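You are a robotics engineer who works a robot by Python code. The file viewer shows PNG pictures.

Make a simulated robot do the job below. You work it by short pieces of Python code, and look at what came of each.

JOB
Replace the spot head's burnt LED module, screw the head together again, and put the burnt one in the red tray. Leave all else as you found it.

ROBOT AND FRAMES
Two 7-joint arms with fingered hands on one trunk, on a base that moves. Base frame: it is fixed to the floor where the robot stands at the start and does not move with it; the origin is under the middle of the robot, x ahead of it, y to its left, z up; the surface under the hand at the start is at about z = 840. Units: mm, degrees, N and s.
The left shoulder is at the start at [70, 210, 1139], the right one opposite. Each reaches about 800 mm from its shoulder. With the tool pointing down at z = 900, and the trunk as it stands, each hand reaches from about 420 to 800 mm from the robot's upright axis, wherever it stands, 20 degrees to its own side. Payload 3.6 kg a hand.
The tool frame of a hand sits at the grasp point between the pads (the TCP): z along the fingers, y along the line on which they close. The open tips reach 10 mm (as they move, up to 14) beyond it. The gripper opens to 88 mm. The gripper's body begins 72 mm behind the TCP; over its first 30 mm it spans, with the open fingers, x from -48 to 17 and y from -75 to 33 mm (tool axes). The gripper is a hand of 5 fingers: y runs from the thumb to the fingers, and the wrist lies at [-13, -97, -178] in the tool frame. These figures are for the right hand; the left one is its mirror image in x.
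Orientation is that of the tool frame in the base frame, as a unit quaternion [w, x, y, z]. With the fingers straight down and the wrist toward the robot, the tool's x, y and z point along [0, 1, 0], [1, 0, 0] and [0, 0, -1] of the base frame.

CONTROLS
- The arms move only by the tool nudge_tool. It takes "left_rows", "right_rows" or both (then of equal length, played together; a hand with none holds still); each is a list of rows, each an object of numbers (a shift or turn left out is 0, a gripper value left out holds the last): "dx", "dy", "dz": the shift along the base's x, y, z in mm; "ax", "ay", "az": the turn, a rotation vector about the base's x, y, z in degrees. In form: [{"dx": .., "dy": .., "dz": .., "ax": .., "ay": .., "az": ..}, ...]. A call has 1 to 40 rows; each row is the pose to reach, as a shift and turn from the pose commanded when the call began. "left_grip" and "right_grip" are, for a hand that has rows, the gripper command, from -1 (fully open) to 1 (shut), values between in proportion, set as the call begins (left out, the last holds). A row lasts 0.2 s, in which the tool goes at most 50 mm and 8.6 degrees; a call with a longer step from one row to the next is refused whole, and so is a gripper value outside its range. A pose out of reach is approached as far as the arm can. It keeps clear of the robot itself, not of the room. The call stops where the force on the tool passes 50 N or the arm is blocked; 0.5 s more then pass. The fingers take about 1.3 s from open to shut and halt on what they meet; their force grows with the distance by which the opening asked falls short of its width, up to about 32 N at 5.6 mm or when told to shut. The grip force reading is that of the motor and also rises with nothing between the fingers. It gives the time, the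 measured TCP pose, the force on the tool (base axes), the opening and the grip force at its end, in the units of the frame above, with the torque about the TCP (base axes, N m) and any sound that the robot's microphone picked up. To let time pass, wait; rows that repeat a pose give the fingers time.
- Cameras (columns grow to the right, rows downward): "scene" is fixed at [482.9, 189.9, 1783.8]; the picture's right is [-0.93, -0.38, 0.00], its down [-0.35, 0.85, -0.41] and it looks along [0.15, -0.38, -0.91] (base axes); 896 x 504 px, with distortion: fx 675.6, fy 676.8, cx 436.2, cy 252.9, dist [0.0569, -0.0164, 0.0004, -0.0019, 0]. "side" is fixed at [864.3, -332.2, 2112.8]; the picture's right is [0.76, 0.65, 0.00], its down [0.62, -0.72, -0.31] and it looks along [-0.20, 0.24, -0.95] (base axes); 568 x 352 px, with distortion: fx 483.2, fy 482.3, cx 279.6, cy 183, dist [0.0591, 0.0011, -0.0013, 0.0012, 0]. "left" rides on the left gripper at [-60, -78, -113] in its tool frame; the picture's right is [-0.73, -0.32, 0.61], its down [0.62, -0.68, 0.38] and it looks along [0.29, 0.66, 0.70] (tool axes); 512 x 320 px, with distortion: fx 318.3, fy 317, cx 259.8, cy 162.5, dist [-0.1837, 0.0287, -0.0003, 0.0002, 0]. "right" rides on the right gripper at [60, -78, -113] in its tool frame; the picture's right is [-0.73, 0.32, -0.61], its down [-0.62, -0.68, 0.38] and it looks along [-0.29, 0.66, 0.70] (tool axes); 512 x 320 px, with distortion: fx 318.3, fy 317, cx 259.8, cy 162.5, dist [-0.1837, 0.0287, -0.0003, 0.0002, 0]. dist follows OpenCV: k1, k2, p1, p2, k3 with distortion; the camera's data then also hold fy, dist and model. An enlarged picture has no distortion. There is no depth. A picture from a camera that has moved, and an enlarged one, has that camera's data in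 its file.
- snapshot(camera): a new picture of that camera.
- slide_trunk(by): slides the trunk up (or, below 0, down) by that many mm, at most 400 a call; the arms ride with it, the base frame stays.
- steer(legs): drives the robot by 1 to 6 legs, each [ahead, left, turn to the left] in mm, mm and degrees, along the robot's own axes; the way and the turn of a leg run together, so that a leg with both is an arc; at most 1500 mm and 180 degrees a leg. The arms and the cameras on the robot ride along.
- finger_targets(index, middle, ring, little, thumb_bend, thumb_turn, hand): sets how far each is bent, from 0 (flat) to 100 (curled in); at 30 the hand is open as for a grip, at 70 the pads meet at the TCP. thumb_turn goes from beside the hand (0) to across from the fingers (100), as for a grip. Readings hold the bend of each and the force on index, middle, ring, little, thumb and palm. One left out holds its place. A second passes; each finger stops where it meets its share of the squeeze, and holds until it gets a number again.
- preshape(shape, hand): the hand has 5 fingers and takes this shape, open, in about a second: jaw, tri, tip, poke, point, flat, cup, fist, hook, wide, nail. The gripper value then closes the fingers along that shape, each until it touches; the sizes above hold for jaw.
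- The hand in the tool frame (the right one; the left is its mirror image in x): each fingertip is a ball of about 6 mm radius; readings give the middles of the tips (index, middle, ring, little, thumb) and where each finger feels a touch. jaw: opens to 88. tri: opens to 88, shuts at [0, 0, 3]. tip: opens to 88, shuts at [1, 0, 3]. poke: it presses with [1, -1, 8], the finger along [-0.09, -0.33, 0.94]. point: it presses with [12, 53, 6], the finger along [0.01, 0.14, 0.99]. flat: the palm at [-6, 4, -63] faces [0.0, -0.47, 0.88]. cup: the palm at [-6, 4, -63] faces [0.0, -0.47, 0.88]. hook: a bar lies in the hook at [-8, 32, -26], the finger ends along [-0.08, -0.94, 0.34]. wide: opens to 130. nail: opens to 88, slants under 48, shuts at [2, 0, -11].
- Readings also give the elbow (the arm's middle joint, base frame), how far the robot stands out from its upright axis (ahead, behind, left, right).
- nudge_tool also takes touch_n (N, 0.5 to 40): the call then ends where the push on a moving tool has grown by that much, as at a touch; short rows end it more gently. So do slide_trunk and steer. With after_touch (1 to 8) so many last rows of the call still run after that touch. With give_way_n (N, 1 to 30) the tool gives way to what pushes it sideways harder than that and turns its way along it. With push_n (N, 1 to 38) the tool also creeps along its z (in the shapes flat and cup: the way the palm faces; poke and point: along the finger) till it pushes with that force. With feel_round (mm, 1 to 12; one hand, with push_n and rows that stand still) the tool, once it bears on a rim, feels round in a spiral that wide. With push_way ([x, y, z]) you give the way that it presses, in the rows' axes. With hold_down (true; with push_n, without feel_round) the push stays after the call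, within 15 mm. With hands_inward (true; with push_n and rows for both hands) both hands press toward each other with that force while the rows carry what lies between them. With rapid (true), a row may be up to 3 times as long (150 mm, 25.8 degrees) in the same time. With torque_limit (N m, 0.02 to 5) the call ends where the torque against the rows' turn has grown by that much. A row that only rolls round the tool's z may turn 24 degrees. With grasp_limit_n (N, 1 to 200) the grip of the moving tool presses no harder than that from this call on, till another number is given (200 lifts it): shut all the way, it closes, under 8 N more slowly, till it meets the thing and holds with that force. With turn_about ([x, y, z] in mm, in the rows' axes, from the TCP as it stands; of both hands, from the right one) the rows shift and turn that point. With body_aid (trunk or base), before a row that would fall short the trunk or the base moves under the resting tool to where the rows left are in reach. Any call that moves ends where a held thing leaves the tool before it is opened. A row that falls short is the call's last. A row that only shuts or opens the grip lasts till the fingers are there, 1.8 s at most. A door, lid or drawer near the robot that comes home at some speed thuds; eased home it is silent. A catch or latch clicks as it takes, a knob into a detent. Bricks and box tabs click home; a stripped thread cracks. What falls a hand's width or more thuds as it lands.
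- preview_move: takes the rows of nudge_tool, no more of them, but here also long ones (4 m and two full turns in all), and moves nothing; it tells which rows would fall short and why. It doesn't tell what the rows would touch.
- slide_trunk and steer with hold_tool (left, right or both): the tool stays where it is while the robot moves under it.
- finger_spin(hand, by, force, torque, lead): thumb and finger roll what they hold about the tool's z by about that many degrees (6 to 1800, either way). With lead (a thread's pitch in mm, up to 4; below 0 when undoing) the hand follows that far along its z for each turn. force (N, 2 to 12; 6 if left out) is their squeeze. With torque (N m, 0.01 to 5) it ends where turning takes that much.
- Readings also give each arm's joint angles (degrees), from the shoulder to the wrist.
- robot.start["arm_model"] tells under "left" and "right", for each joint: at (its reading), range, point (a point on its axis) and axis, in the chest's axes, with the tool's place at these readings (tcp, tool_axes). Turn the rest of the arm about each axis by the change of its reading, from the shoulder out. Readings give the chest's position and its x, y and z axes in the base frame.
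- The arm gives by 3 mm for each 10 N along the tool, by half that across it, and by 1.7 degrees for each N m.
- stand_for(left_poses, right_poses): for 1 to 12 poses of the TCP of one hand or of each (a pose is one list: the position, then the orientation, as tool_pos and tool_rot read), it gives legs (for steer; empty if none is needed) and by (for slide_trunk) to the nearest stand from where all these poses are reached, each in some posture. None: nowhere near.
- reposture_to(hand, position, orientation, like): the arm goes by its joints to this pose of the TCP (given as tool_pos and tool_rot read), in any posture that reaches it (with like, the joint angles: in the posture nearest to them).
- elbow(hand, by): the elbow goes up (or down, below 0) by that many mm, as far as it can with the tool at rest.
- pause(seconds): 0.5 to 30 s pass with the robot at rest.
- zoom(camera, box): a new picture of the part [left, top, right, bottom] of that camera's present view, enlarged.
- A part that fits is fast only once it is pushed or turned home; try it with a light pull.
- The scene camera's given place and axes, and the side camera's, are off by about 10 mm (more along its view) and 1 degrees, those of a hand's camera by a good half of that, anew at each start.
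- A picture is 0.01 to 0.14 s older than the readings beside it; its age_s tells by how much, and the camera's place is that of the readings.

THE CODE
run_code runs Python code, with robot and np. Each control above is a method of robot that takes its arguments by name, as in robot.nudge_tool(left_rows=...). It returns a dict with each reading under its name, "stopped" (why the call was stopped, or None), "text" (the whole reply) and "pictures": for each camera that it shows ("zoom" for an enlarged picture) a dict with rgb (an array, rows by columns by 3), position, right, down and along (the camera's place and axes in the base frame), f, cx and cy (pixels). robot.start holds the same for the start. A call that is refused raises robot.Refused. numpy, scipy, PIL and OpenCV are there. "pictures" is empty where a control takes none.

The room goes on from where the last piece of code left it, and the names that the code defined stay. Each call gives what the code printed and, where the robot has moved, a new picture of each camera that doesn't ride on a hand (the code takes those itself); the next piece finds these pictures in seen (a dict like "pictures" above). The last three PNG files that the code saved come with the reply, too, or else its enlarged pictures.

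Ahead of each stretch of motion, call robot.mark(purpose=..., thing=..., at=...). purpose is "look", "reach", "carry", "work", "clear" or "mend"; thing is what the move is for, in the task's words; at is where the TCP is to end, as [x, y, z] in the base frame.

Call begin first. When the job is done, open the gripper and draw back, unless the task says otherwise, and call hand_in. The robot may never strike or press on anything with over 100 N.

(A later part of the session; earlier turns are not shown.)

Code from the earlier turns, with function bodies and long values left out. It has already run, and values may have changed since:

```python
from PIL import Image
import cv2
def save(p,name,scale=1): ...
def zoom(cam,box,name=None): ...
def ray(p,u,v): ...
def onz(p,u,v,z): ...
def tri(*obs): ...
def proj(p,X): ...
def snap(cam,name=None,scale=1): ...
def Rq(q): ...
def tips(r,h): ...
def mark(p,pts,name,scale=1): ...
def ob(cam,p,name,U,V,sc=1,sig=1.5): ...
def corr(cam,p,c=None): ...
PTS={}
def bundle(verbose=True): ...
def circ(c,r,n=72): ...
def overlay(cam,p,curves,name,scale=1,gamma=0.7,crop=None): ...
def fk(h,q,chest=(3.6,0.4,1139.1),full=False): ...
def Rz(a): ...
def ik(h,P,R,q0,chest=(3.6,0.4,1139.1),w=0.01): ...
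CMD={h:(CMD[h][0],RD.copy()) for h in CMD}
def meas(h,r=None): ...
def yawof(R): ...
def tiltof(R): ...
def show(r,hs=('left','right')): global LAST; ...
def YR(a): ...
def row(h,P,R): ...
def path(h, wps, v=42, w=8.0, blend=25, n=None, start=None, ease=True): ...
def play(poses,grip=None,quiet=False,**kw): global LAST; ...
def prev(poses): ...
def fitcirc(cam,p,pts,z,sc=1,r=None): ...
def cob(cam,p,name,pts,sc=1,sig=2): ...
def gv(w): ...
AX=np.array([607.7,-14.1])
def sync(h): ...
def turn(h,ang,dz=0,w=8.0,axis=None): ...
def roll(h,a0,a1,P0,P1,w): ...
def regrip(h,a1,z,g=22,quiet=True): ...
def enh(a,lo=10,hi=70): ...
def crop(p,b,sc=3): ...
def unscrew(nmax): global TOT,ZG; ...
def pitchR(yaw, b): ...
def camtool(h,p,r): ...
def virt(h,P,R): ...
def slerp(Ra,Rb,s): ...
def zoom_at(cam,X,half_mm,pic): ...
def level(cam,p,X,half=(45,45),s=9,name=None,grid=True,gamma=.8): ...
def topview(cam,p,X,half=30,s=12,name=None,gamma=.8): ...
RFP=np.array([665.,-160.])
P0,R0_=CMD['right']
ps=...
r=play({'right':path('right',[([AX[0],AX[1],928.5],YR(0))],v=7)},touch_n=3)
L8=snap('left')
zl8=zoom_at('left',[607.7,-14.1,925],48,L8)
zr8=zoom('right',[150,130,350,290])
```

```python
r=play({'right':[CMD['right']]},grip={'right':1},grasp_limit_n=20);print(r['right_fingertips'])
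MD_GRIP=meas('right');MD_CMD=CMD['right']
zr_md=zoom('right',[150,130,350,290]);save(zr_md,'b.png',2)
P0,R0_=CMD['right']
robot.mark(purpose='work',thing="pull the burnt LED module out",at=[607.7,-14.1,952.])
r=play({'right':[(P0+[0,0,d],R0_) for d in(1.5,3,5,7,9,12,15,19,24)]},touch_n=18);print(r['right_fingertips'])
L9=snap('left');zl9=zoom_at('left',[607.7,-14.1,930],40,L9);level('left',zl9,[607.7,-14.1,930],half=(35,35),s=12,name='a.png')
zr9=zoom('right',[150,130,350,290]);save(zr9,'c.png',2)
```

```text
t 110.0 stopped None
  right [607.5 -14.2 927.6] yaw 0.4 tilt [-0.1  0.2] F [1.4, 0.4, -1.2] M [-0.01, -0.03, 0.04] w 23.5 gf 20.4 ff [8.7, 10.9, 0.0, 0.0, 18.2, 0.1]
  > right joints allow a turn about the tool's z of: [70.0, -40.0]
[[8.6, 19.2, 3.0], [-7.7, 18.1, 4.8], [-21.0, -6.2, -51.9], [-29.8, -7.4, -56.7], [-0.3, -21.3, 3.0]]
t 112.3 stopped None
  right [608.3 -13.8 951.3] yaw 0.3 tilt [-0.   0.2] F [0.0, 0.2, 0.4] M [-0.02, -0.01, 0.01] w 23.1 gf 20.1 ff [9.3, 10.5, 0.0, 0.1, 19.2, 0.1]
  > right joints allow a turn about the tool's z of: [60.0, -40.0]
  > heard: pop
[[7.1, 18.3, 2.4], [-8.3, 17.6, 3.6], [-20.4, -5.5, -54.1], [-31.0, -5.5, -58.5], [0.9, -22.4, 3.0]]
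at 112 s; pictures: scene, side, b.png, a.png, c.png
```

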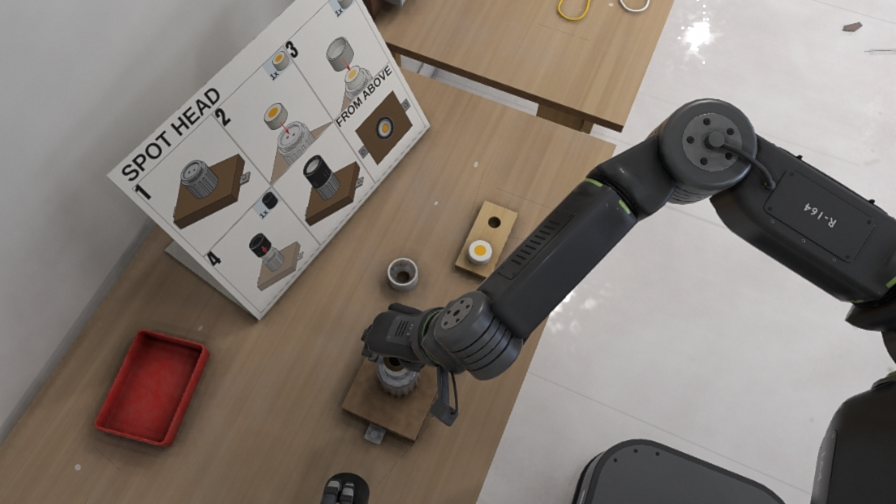

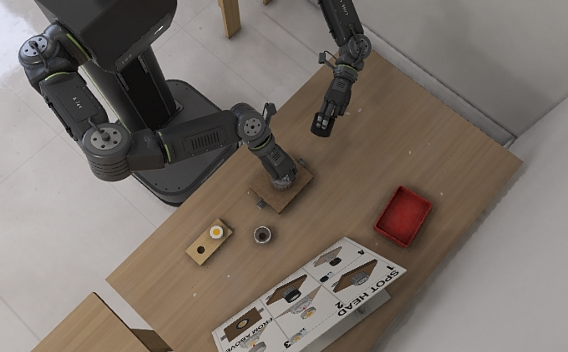

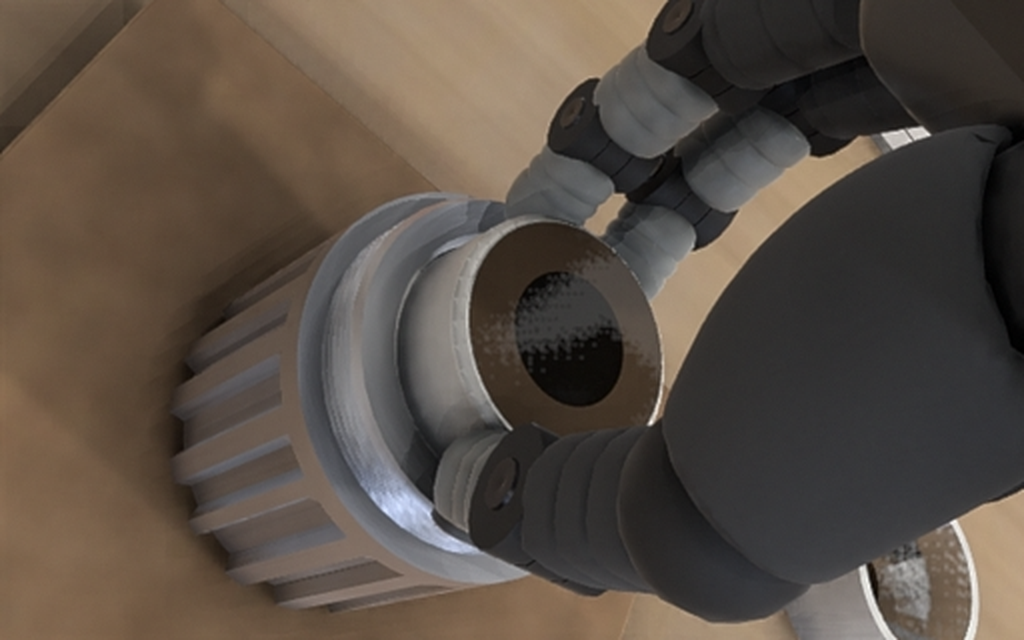

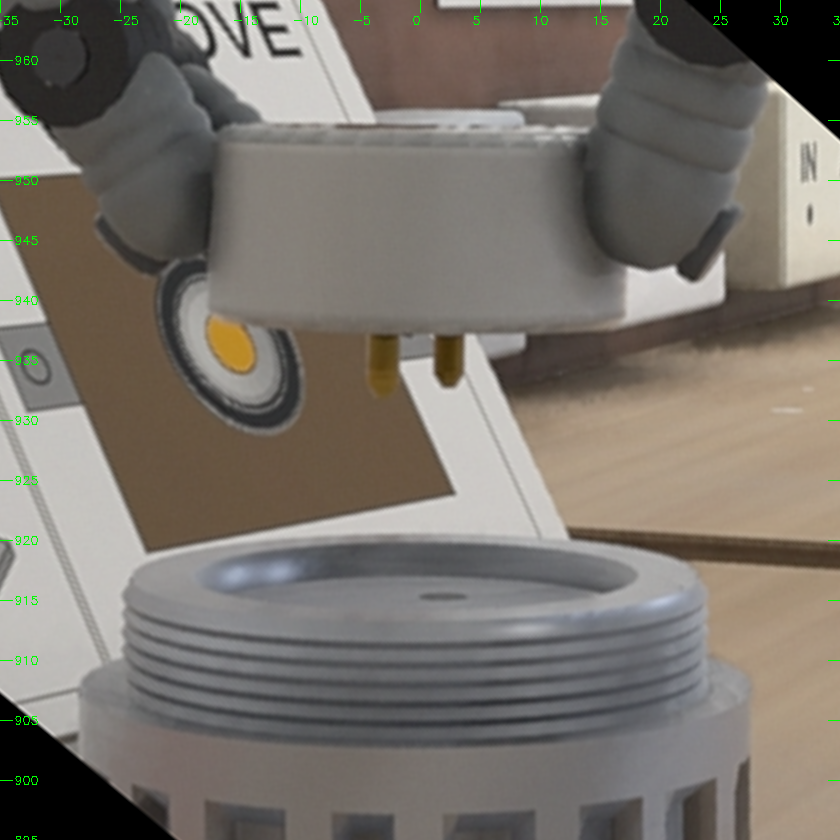

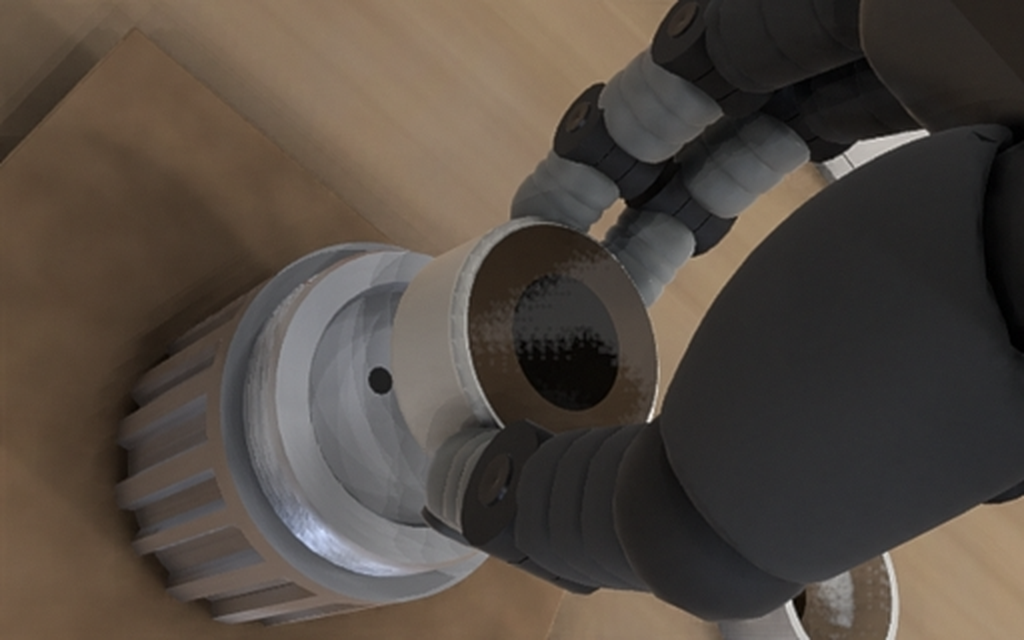

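```python
MD_UP=meas('right')
P0,R0_=CMD['right'];HO=PTS['hole'].copy();print(HO,P0)
robot.mark(purpose='carry',thing="the burnt LED module, onto the block's free hole",at=[float(HO[0]),float(HO[1]),865.])
ps=path('right',[([600,-60,965],R0_),([HO[0],HO[1],925],YR(0)),([HO[0],HO[1],880],YR(0))],v=42,blend=30)
r=play({'right':ps})
zh5=zoom('scene',[325,325,475,410],'a.png')
L10=snap('left');zl10=zoom_at('left',[HO[0],HO[1],870],40,L10);level('left',zl10,[HO[0],HO[1],870],half=(45,35),s=10,name='b.png')
zr10=zoom('right',[60,100,400,312]);save(zr10,'c.png',2)
```

```text
[ 566.8 -293.8  852.6] [607.7 -14.1 952.5]
t 115.7 stopped None
  right [ 565.1 -294.3  879.8] yaw 0.3 tilt [0.1 0.2] F [0.0, 1.0, 0.3] M [0.01, 0.02, 0.01] w 21.9 gf 20.3 ff [8.0, 11.1, 0.1, 0.0, 19.7, 0.1]
  > right joints allow a turn about the tool's z of: [100.0, -20.0]
at 116 s; pictures: scene, side, a.png, b.png, c.png
```

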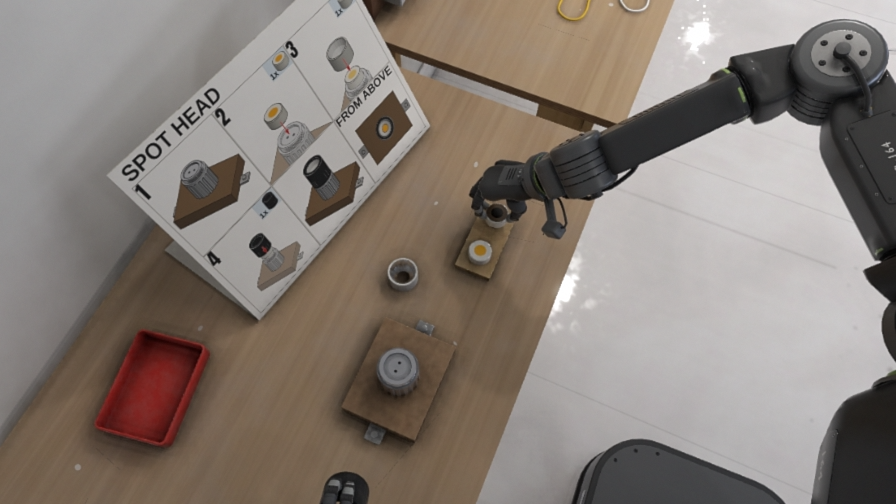

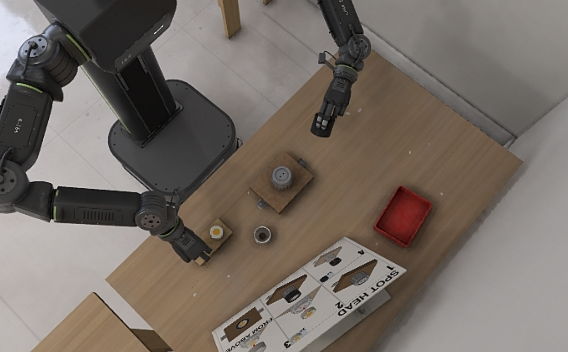

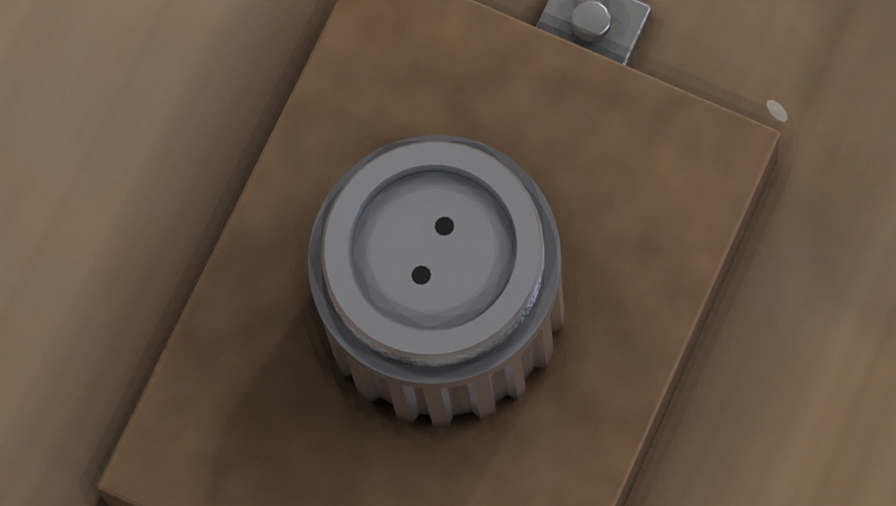

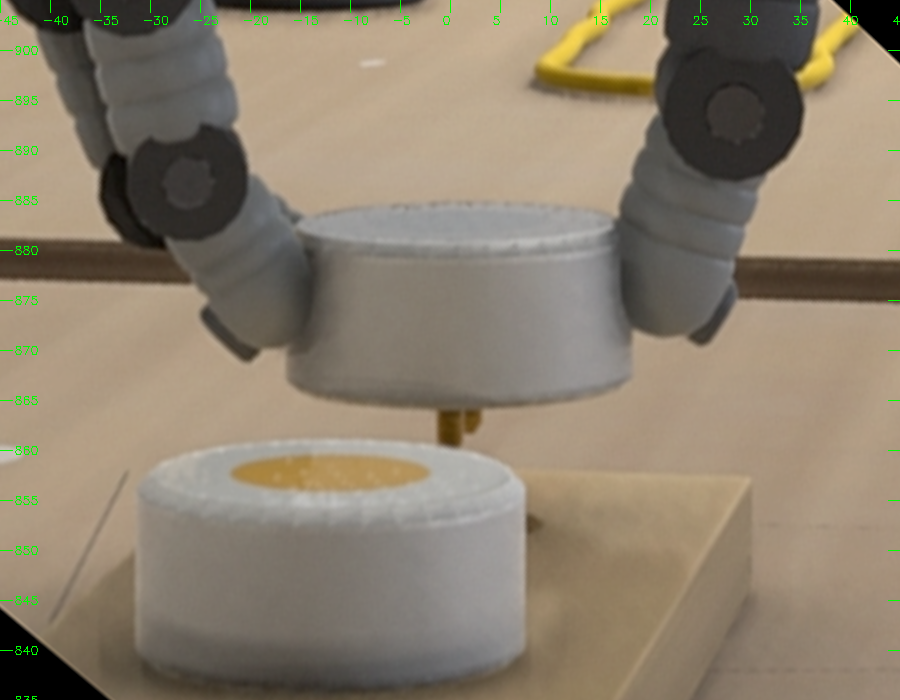

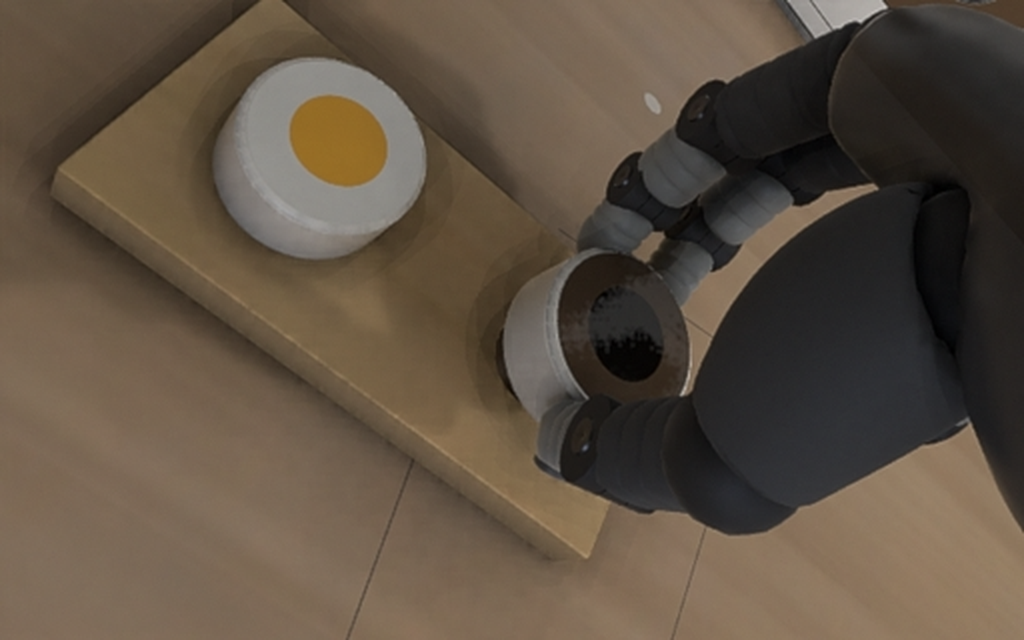

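```python
P1,R1_=CMD['right']
r=play({'right':[(P1+[0.8,0,-d],R1_) for d in(3,7,10,12,14,16,18,20)]},touch_n=2)
q=corr('scene',zh5)
h1=onz(q,444.3,226,914);h2=onz(q,421.3,274.7,914);d=h2-h1
HOLE_ANG=np.degrees(np.arctan2(d[1],d[0]));print('holes',h1,h2,(h1+h2)/2,np.linalg.norm(d),HOLE_ANG)
zs5=zoom('side',[235,145,330,205]);topview('side',zs5,[AX[0],AX[1],914],name='a.png')
L11=snap('left');zl11=zoom_at('left',[HO[0],HO[1],870],40,L11);level('left',zl11,[HO[0],HO[1],870],half=(45,35),s=10,name='b.png')
zr11=zoom('right',[60,100,400,312]);M=PTS['mod']
overlay('right',zr11,[circ([M[0],M[1],868],8.9),circ([M[0],M[1],852],17.5),circ([HO[0],HO[1],868],16),[PTS[k] for k in('k1','k2','k3','k4')]],'c.png',2)
```

```text
t 117.8 stopped stopped in row 8 (right hand): the force on the tool changed by as much as was asked; the commanded pose now lies on the row's line, as far along as the tool got
  right [ 567.2 -293.4  865.9] yaw 0.3 tilt [0.2 0.2] F [-0.2, 1.4, 1.4] M [-0.03, -0.03, 0.01] w 23.0 gf 19.9 ff [9.5, 10.8, 0.0, 0.1, 19.6, 0.0]
  > right joints allow a turn about the tool's z of: [100.0, -20.0]
  > stopped in row 8 (right hand): the force on the tool changed by as much as was asked; the commanded pose now lies on the row's line, as far along as the tool got
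holes [607.4 -20.7 914. ] [607.8  -8.7 914. ] [607.6 -14.7 914. ] 11.973919485642536 87.96352044202747
at 118 s; pictures: scene, side, a.png, b.png, c.png
```

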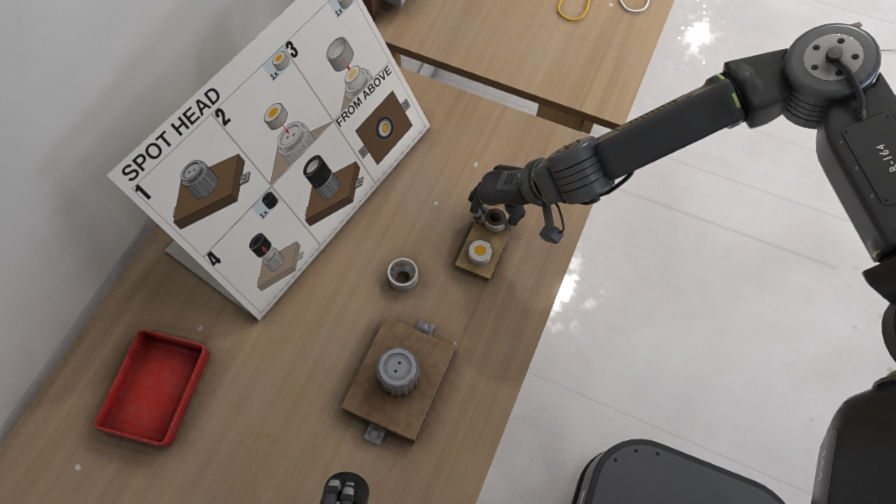

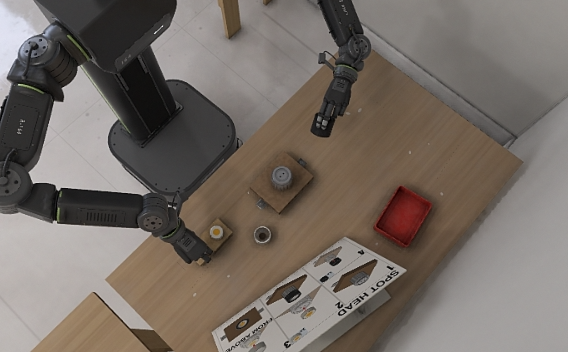

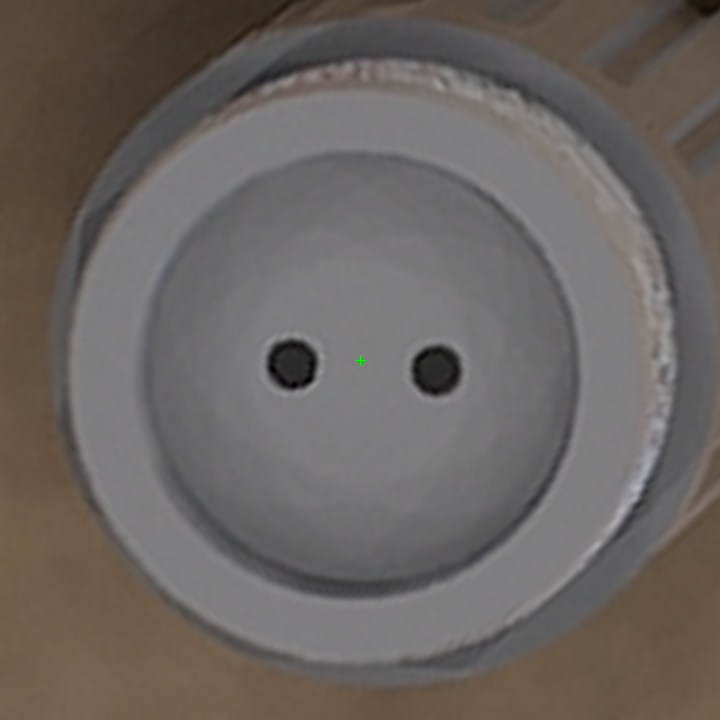

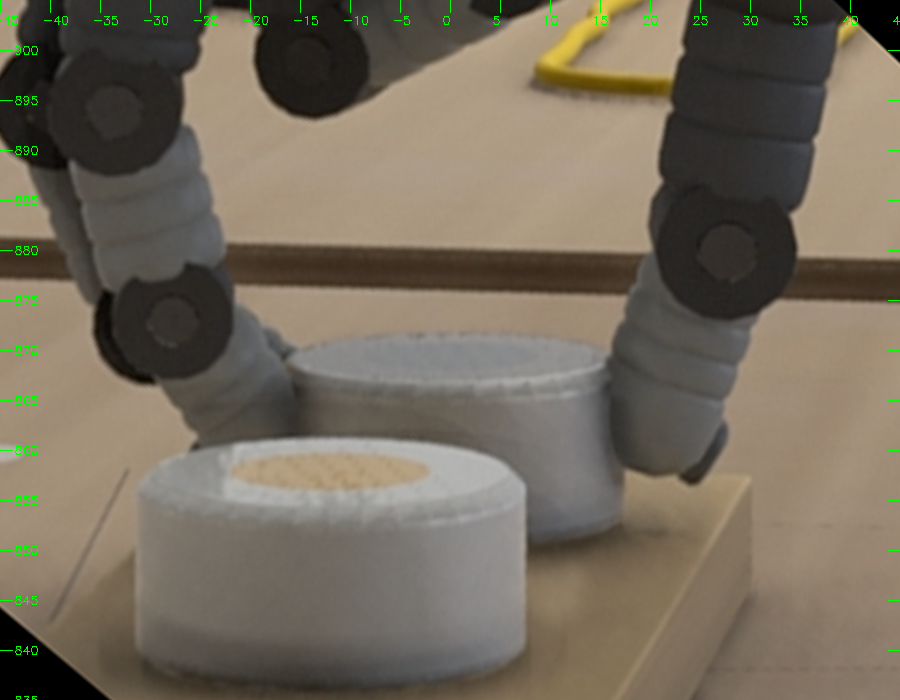

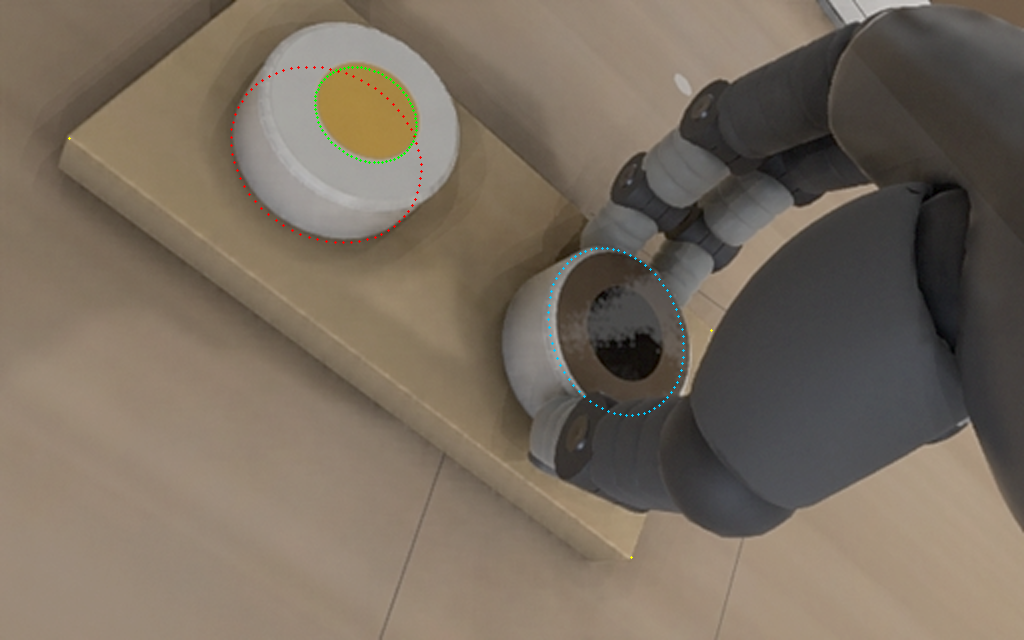

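```python
BURNT_SET=meas('right');P0,R0_=CMD['right']
robot.mark(purpose='clear',thing="the burnt LED module",at=[567.,-290.,880.])
r=play({'right':[CMD['right']]},grip={'right':gv(52)},quiet=True)
robot.mark(purpose='reach',thing="the new LED module",at=[float(M[0]),float(M[1]),866.])
ps=path('right',[(P0+[0,4,20],R0_),([M[0],M[1]-3,886],YR(-10)),([M[0],M[1],867],YR(-10))],v=18,blend=8)
r=play({'right':ps})
L12=snap('left');zl12=zoom_at('left',[M[0],M[1],870],40,L12);level('left',zl12,[M[0],M[1],870],half=(45,35),s=10,name='a.png')
zr12=zoom('right',[150,130,350,290])
Image.fromarray(np.hstack([crop(zr8,[180,60,400,280],3),crop(zr12,[180,60,400,280],3)])).save('b.png')
```

```text
t 121.9 stopped None
  right [ 568.7 -234.2  866.4] yaw -10.0 tilt [0.  0.3] F [-0.1, -0.6, 0.6] M [0.0, 0.03, 0.01] w 51.3 gf 0.0 ff [0.1, 0.1, 0.0, 0.0, 0.0, 0.0]
  > right joints allow a turn about the tool's z of: [90.0, -40.0]
at 122 s; pictures: scene, side, a.png, b.png
```

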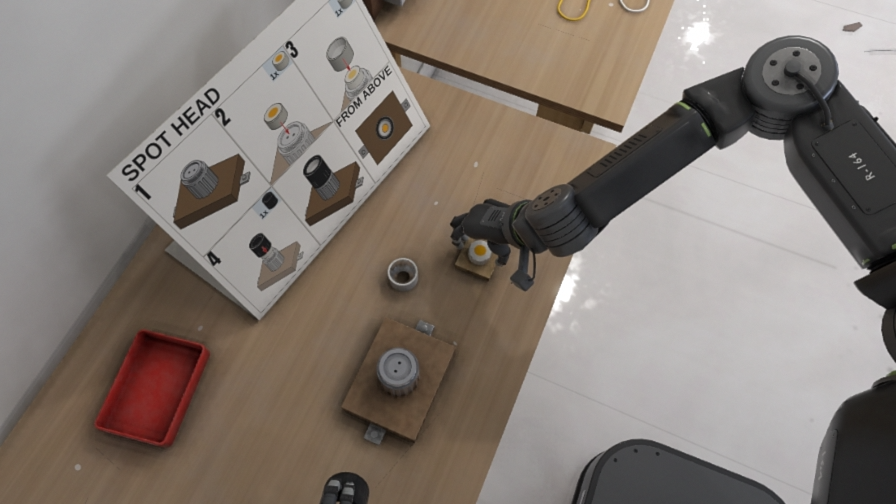

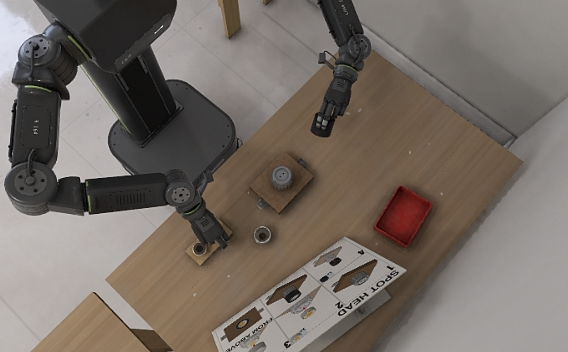

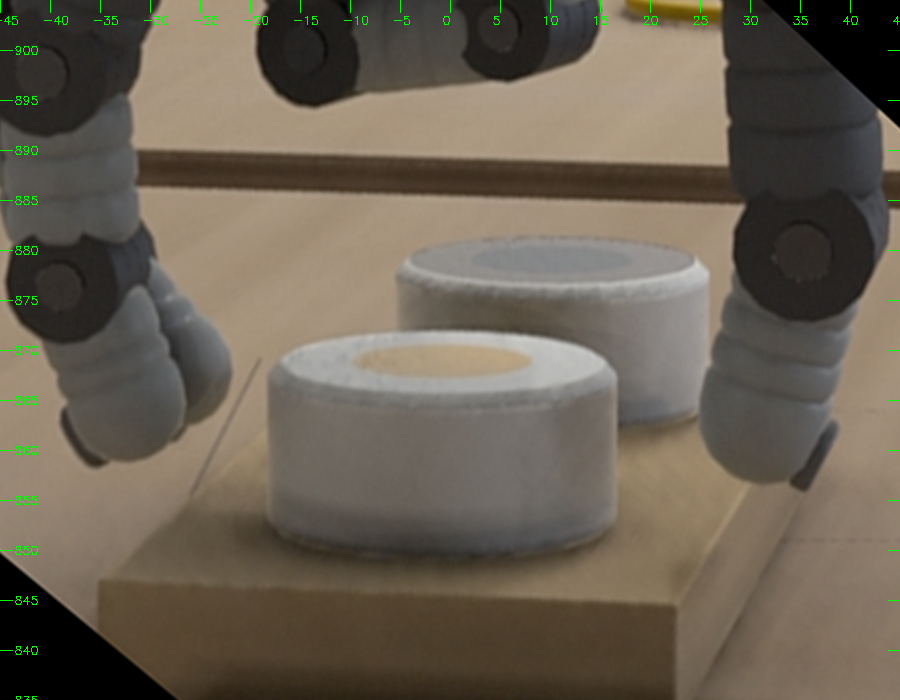

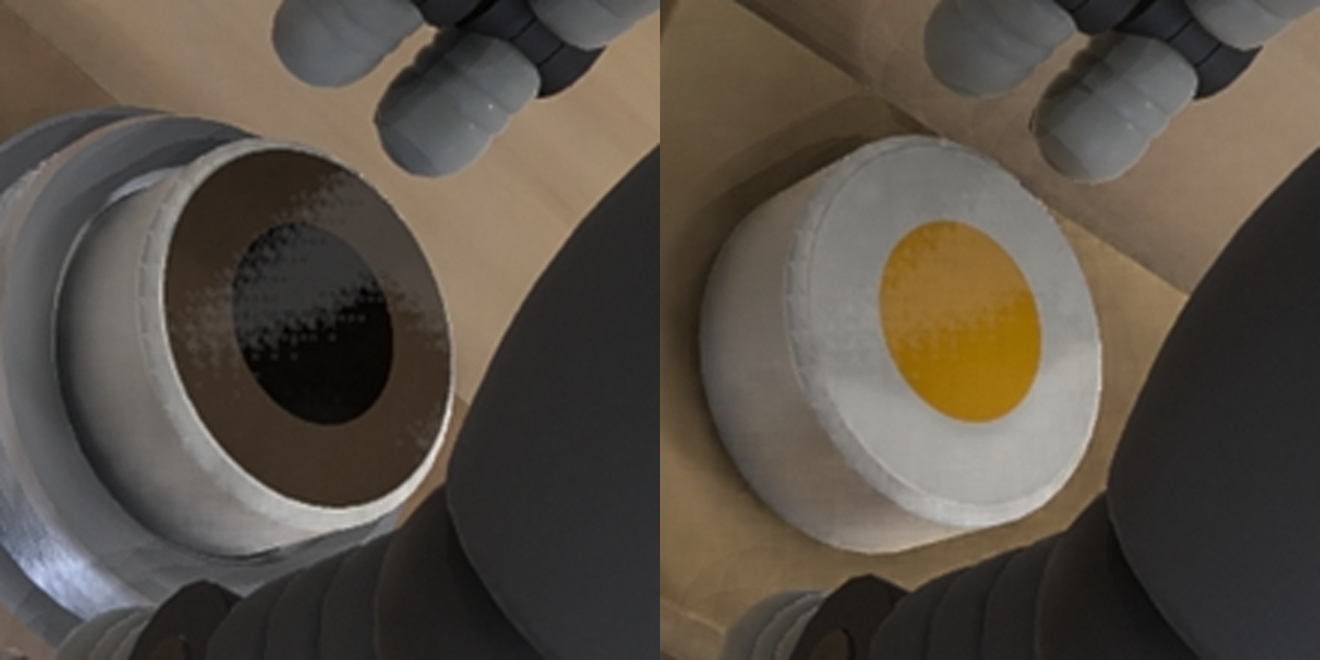

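```python
r=play({'right':[CMD['right']]},grip={'right':1},grasp_limit_n=20);print(r['right_fingertips'])
P0,R0_=CMD['right']
robot.mark(purpose='carry',thing="the new LED module",at=[607.7,-14.1,930.])
r=play({'right':path('right',[(P0+[0,0,32],R0_)],v=12)})
Pm,Rm=meas('right')
L13=snap('left');zl13=zoom_at('left',Pm-[0,0,10],30,L13);level('left',zl13,Pm-[0,0,10],half=(30,25),s=15,name='a.png')
zr13=zoom('right',[150,130,350,290])
Image.fromarray(np.hstack([crop(zr9,[180,60,400,280],3),crop(zr13,[180,60,400,280],3)])).save('b.png')
```

```text
t 124.0 stopped None
  right [ 568.9 -234.2  866.3] yaw -10.0 tilt [0.  0.3] F [0.0, 1.1, -0.5] M [0.0, 0.01, -0.06] w 24.4 gf 19.6 ff [9.7, 7.8, 0.0, 0.1, 18.7, 0.0]
  > right joints allow a turn about the tool's z of: [90.0, -40.0]
[[8.2, 19.4, 3.0], [-8.0, 19.1, 3.3], [-20.8, -5.1, -51.5], [-30.3, -7.1, -55.8], [0.7, -20.5, 2.2]]
t 125.5 stopped None
  right [ 569.7 -233.7  898.5] yaw -10.0 tilt [0.  0.3] F [-0.7, -0.5, 0.5] M [0.01, 0.01, 0.01] w 24.1 gf 20.0 ff [10.7, 8.1, 0.0, 0.0, 19.7, 0.0]
  > right joints allow a turn about the tool's z of: [80.0, -40.0]
at 126 s; pictures: scene, side, a.png, b.png
```

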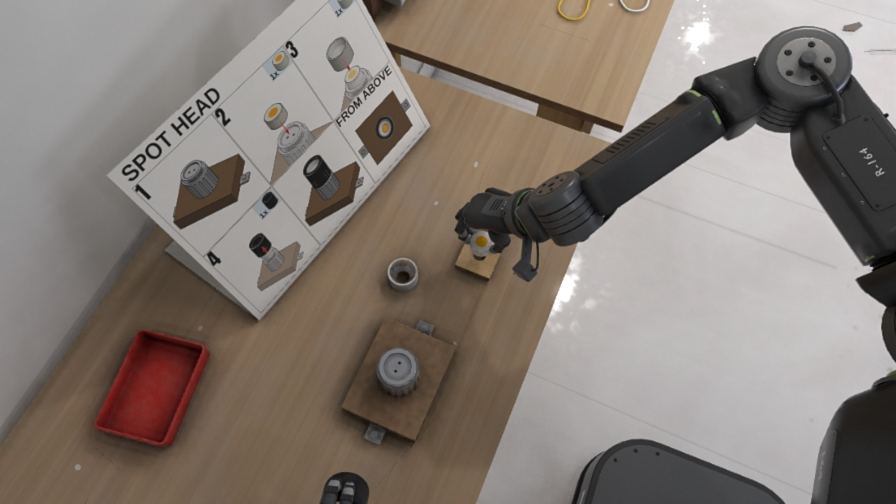

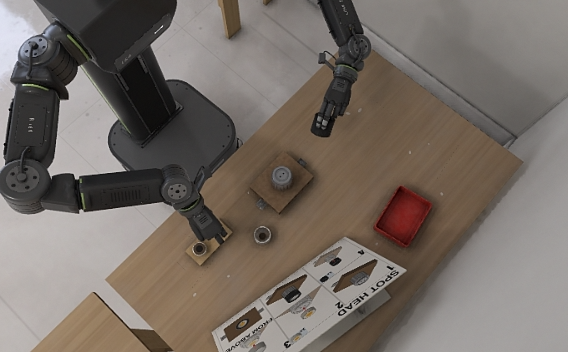

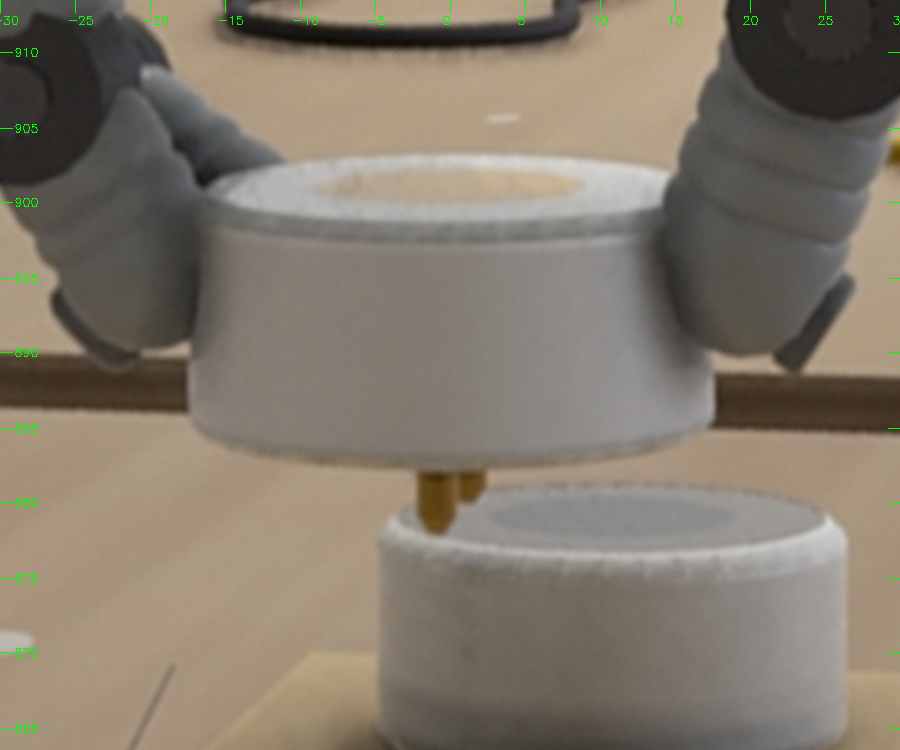

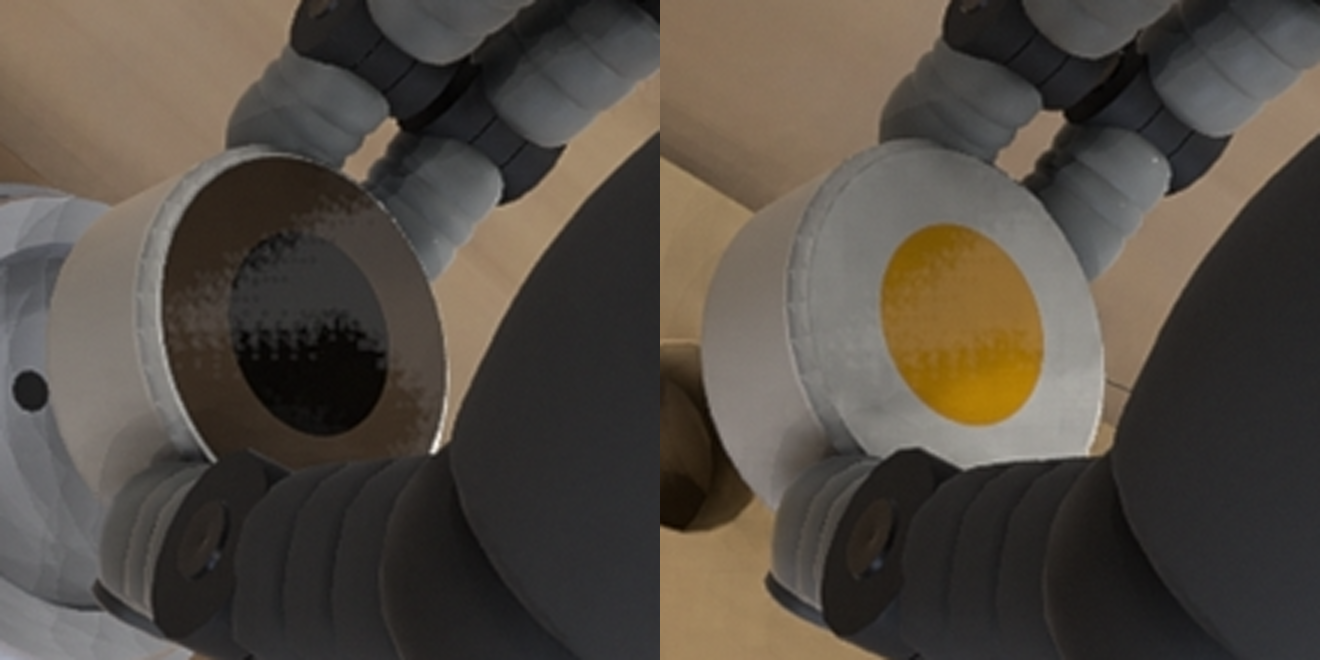

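```python
P0,R0_=CMD['right']
ps=path('right',[([590,-120,958],R0_),([AX[0],AX[1]-0.4,960],R0_),([AX[0],AX[1]-0.4,944],R0_)],v=36,blend=16)
r=play({'right':ps})
L14=snap('left');zl14=zoom_at('left',[607.7,-14.1,930],30,L14);level('left',zl14,[607.7,-14.1,925],half=(30,25),s=15,name='a.png')
zr14=zoom('right',[150,130,350,290]);save(zr14,'b.png',2)
zh14=zoom('scene',[325,325,475,410],'c.png')
```

```text
t 128.9 stopped None
  right [608.  -15.1 942.4] yaw -10.1 tilt [-0.2  0. ] F [-0.3, -0.4, -0.9] M [-0.01, 0.02, 0.01] w 22.9 gf 19.9 ff [11.6, 10.7, 0.0, 0.1, 20.1, 0.1]
  > right joints allow a turn about the tool's z of: [50.0, -50.0]
at 129 s; pictures: scene, side, a.png, b.png, c.png
```

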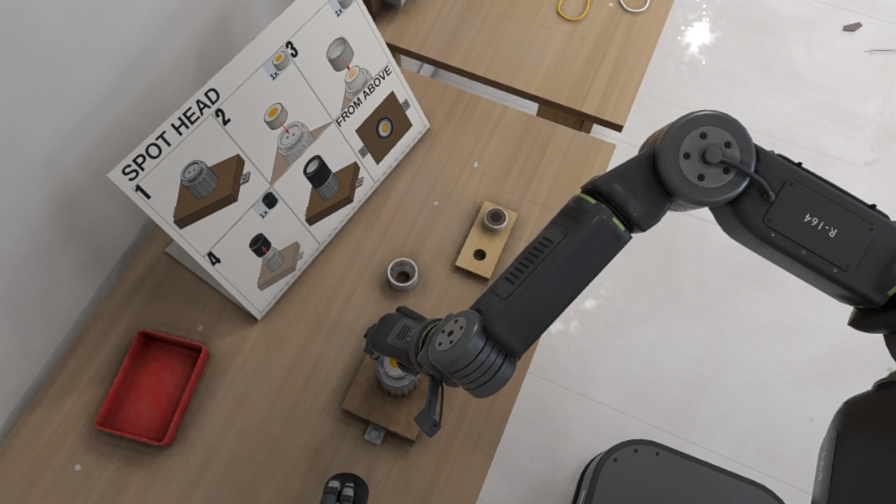

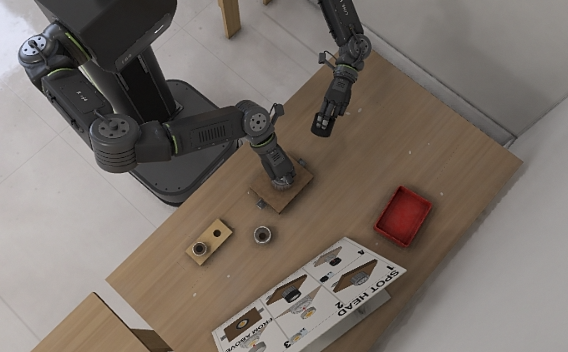

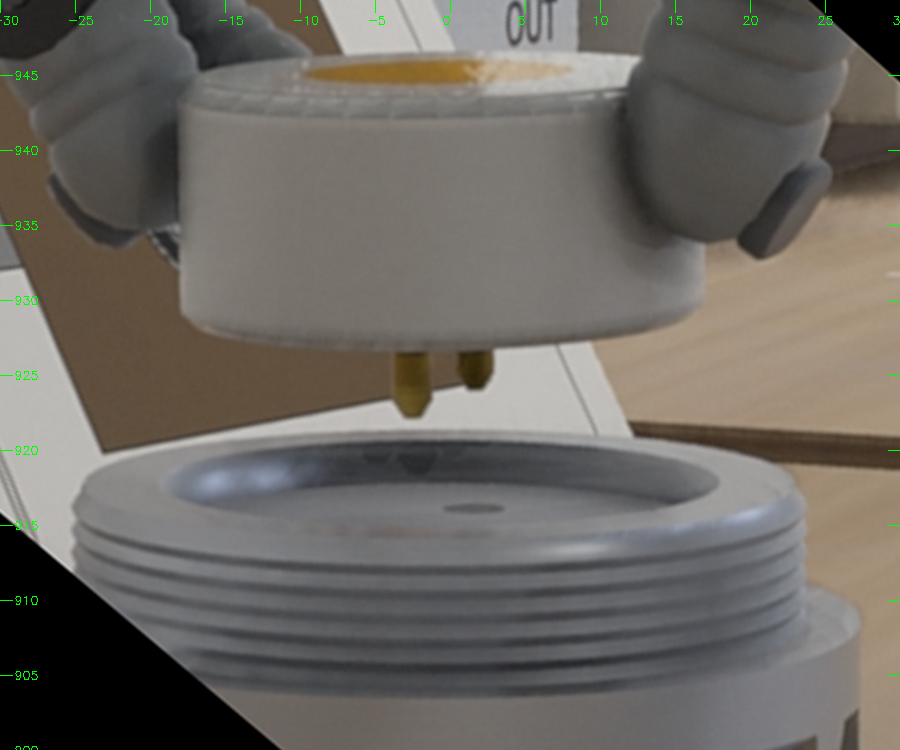

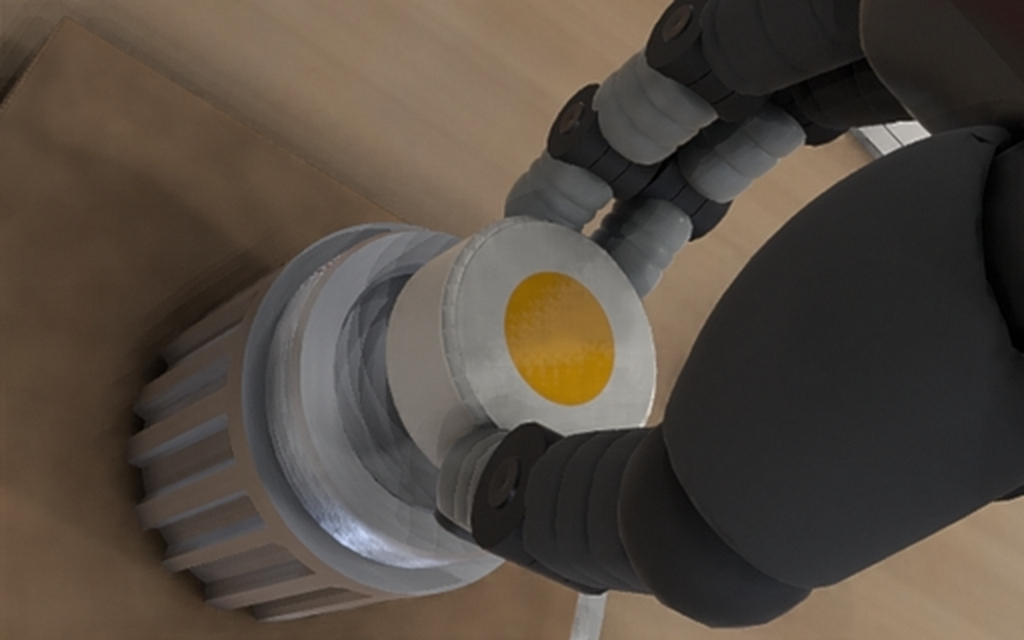

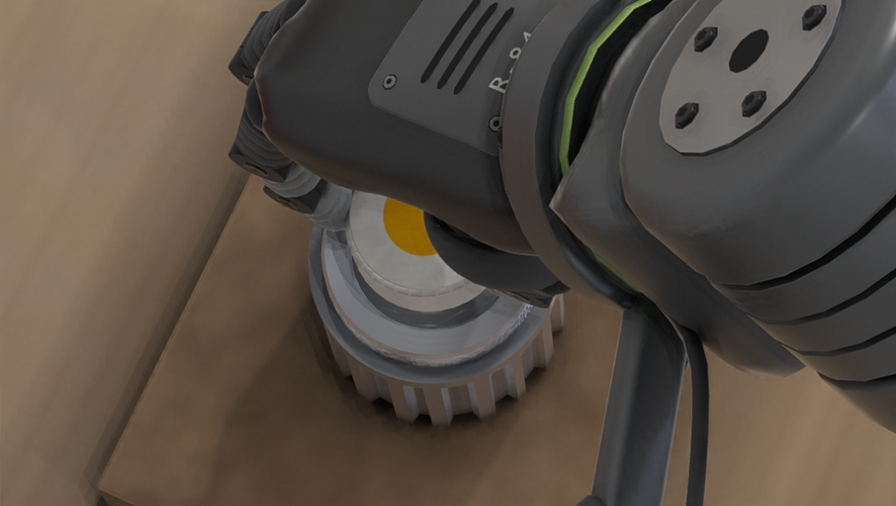

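```python
def blob_ellipse(p,lo=(8,120,70),hi=(32,255,255),near=None):
    hsv=cv2.cvtColor(np.asarray(p['rgb']).astype(np.uint8),cv2.COLOR_RGB2HSV)
    m=cv2.inRange(hsv,lo,hi);m=cv2.morphologyEx(m,cv2.MORPH_CLOSE,np.ones((3,3),np.uint8))
    cs,_=cv2.findContours(m,cv2.RETR_EXTERNAL,cv2.CHAIN_APPROX_NONE)
    if near is not None: cs=[c for c in cs if cv2.pointPolygonTest(c,near,False)>=0]
    return max(cs,key=len)[:,0,:]
zt_=943.9
c=blob_ellipse(zh14,(12,190,100),near=(410,220));c=c[c[:,0]<418];c=c[c[:,1]>203]
print('scene',fitcirc('scene',zh14,c,zt_,1,r=8.75)[0].round(2).tolist())
cs=[circ([607.6,-14.7,zt_],9),circ([607.6,-14.7,zt_-16+1],17.5),circ([607.6,-14.7,916.5],18),circ([607.6,-14.7,907.5],28)]
overlay('scene',zh14,cs,'a.png',2,crop=(550,300,1250,900))
overlay('right',zr14,cs,'b.png',3,crop=(300,250,1100,960))
```

```text
scene [605.66, -13.11, 20.0]
at 129 s; pictures: a.png, b.png
```

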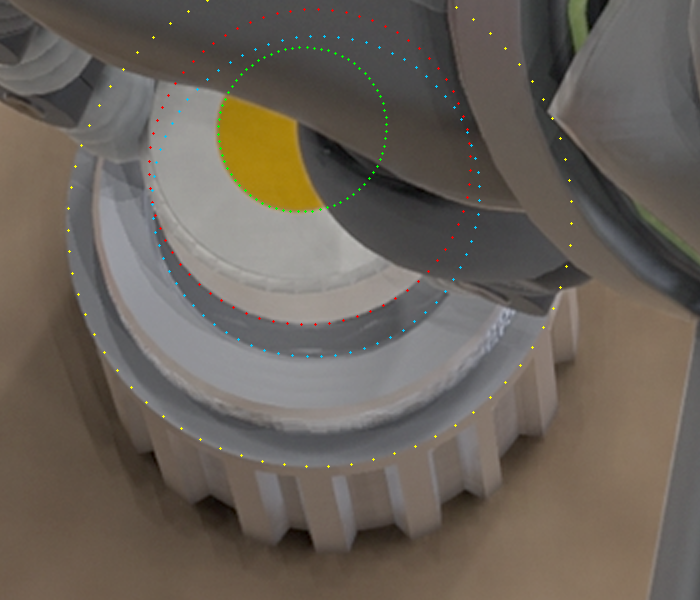

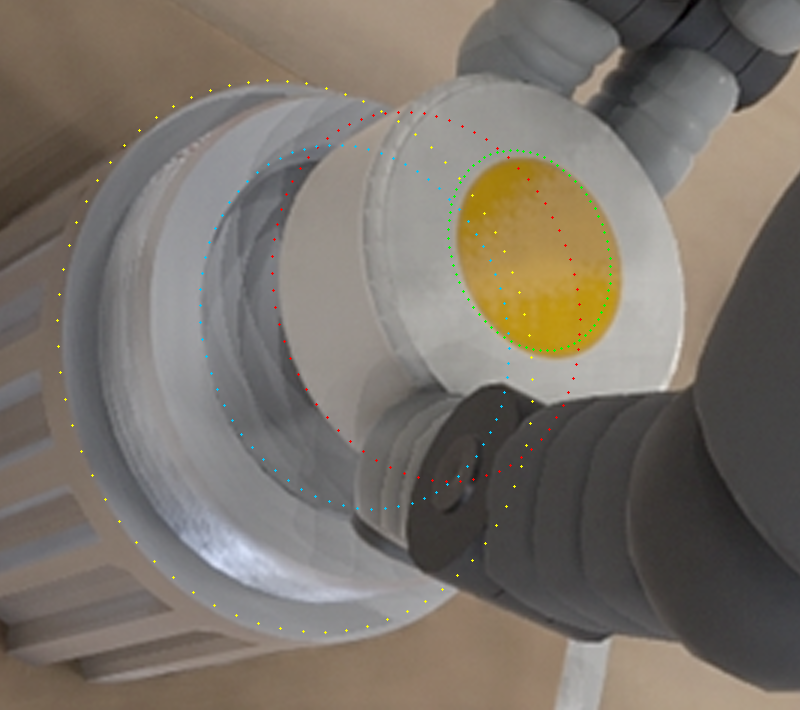

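```python
P1,R1_=CMD['right'];R2_=Rz(-1.5)@R1_
robot.mark(purpose='work',thing="plug the new LED module into the socket",at=[607.7,-14.5,928.5])
r=play({'right':[(P1+[0,0.15,-d],R2_) for d in(2,4,6,7.5,9,10.5,12,13.5,15)]},touch_n=5)
L15=snap('left');zl15=zoom_at('left',[607.7,-14.1,930],30,L15);level('left',zl15,[607.7,-14.1,925],half=(30,25),s=15,name='a.png')
```

```text
t 131.4 stopped stopped in row 9 (right hand): the force on the tool changed by as much as was asked; the commanded pose now lies on the row's line, as far along as the tool got
  right [608.6 -15.1 931.8] yaw -11.8 tilt [-0.1  0.2] F [-1.5, 0.1, 0.4] M [-0.02, 0.0, 0.01] w 24.1 gf 20.0 ff [12.1, 10.0, 0.0, 0.0, 20.1, 0.0]
  > right joints allow a turn about the tool's z of: [50.0, -60.0]
  > stopped in row 9 (right hand): the force on the tool changed by as much as was asked; the commanded pose now lies on the row's line, as far along as the tool got
at 131 s; pictures: scene, side, a.png
```

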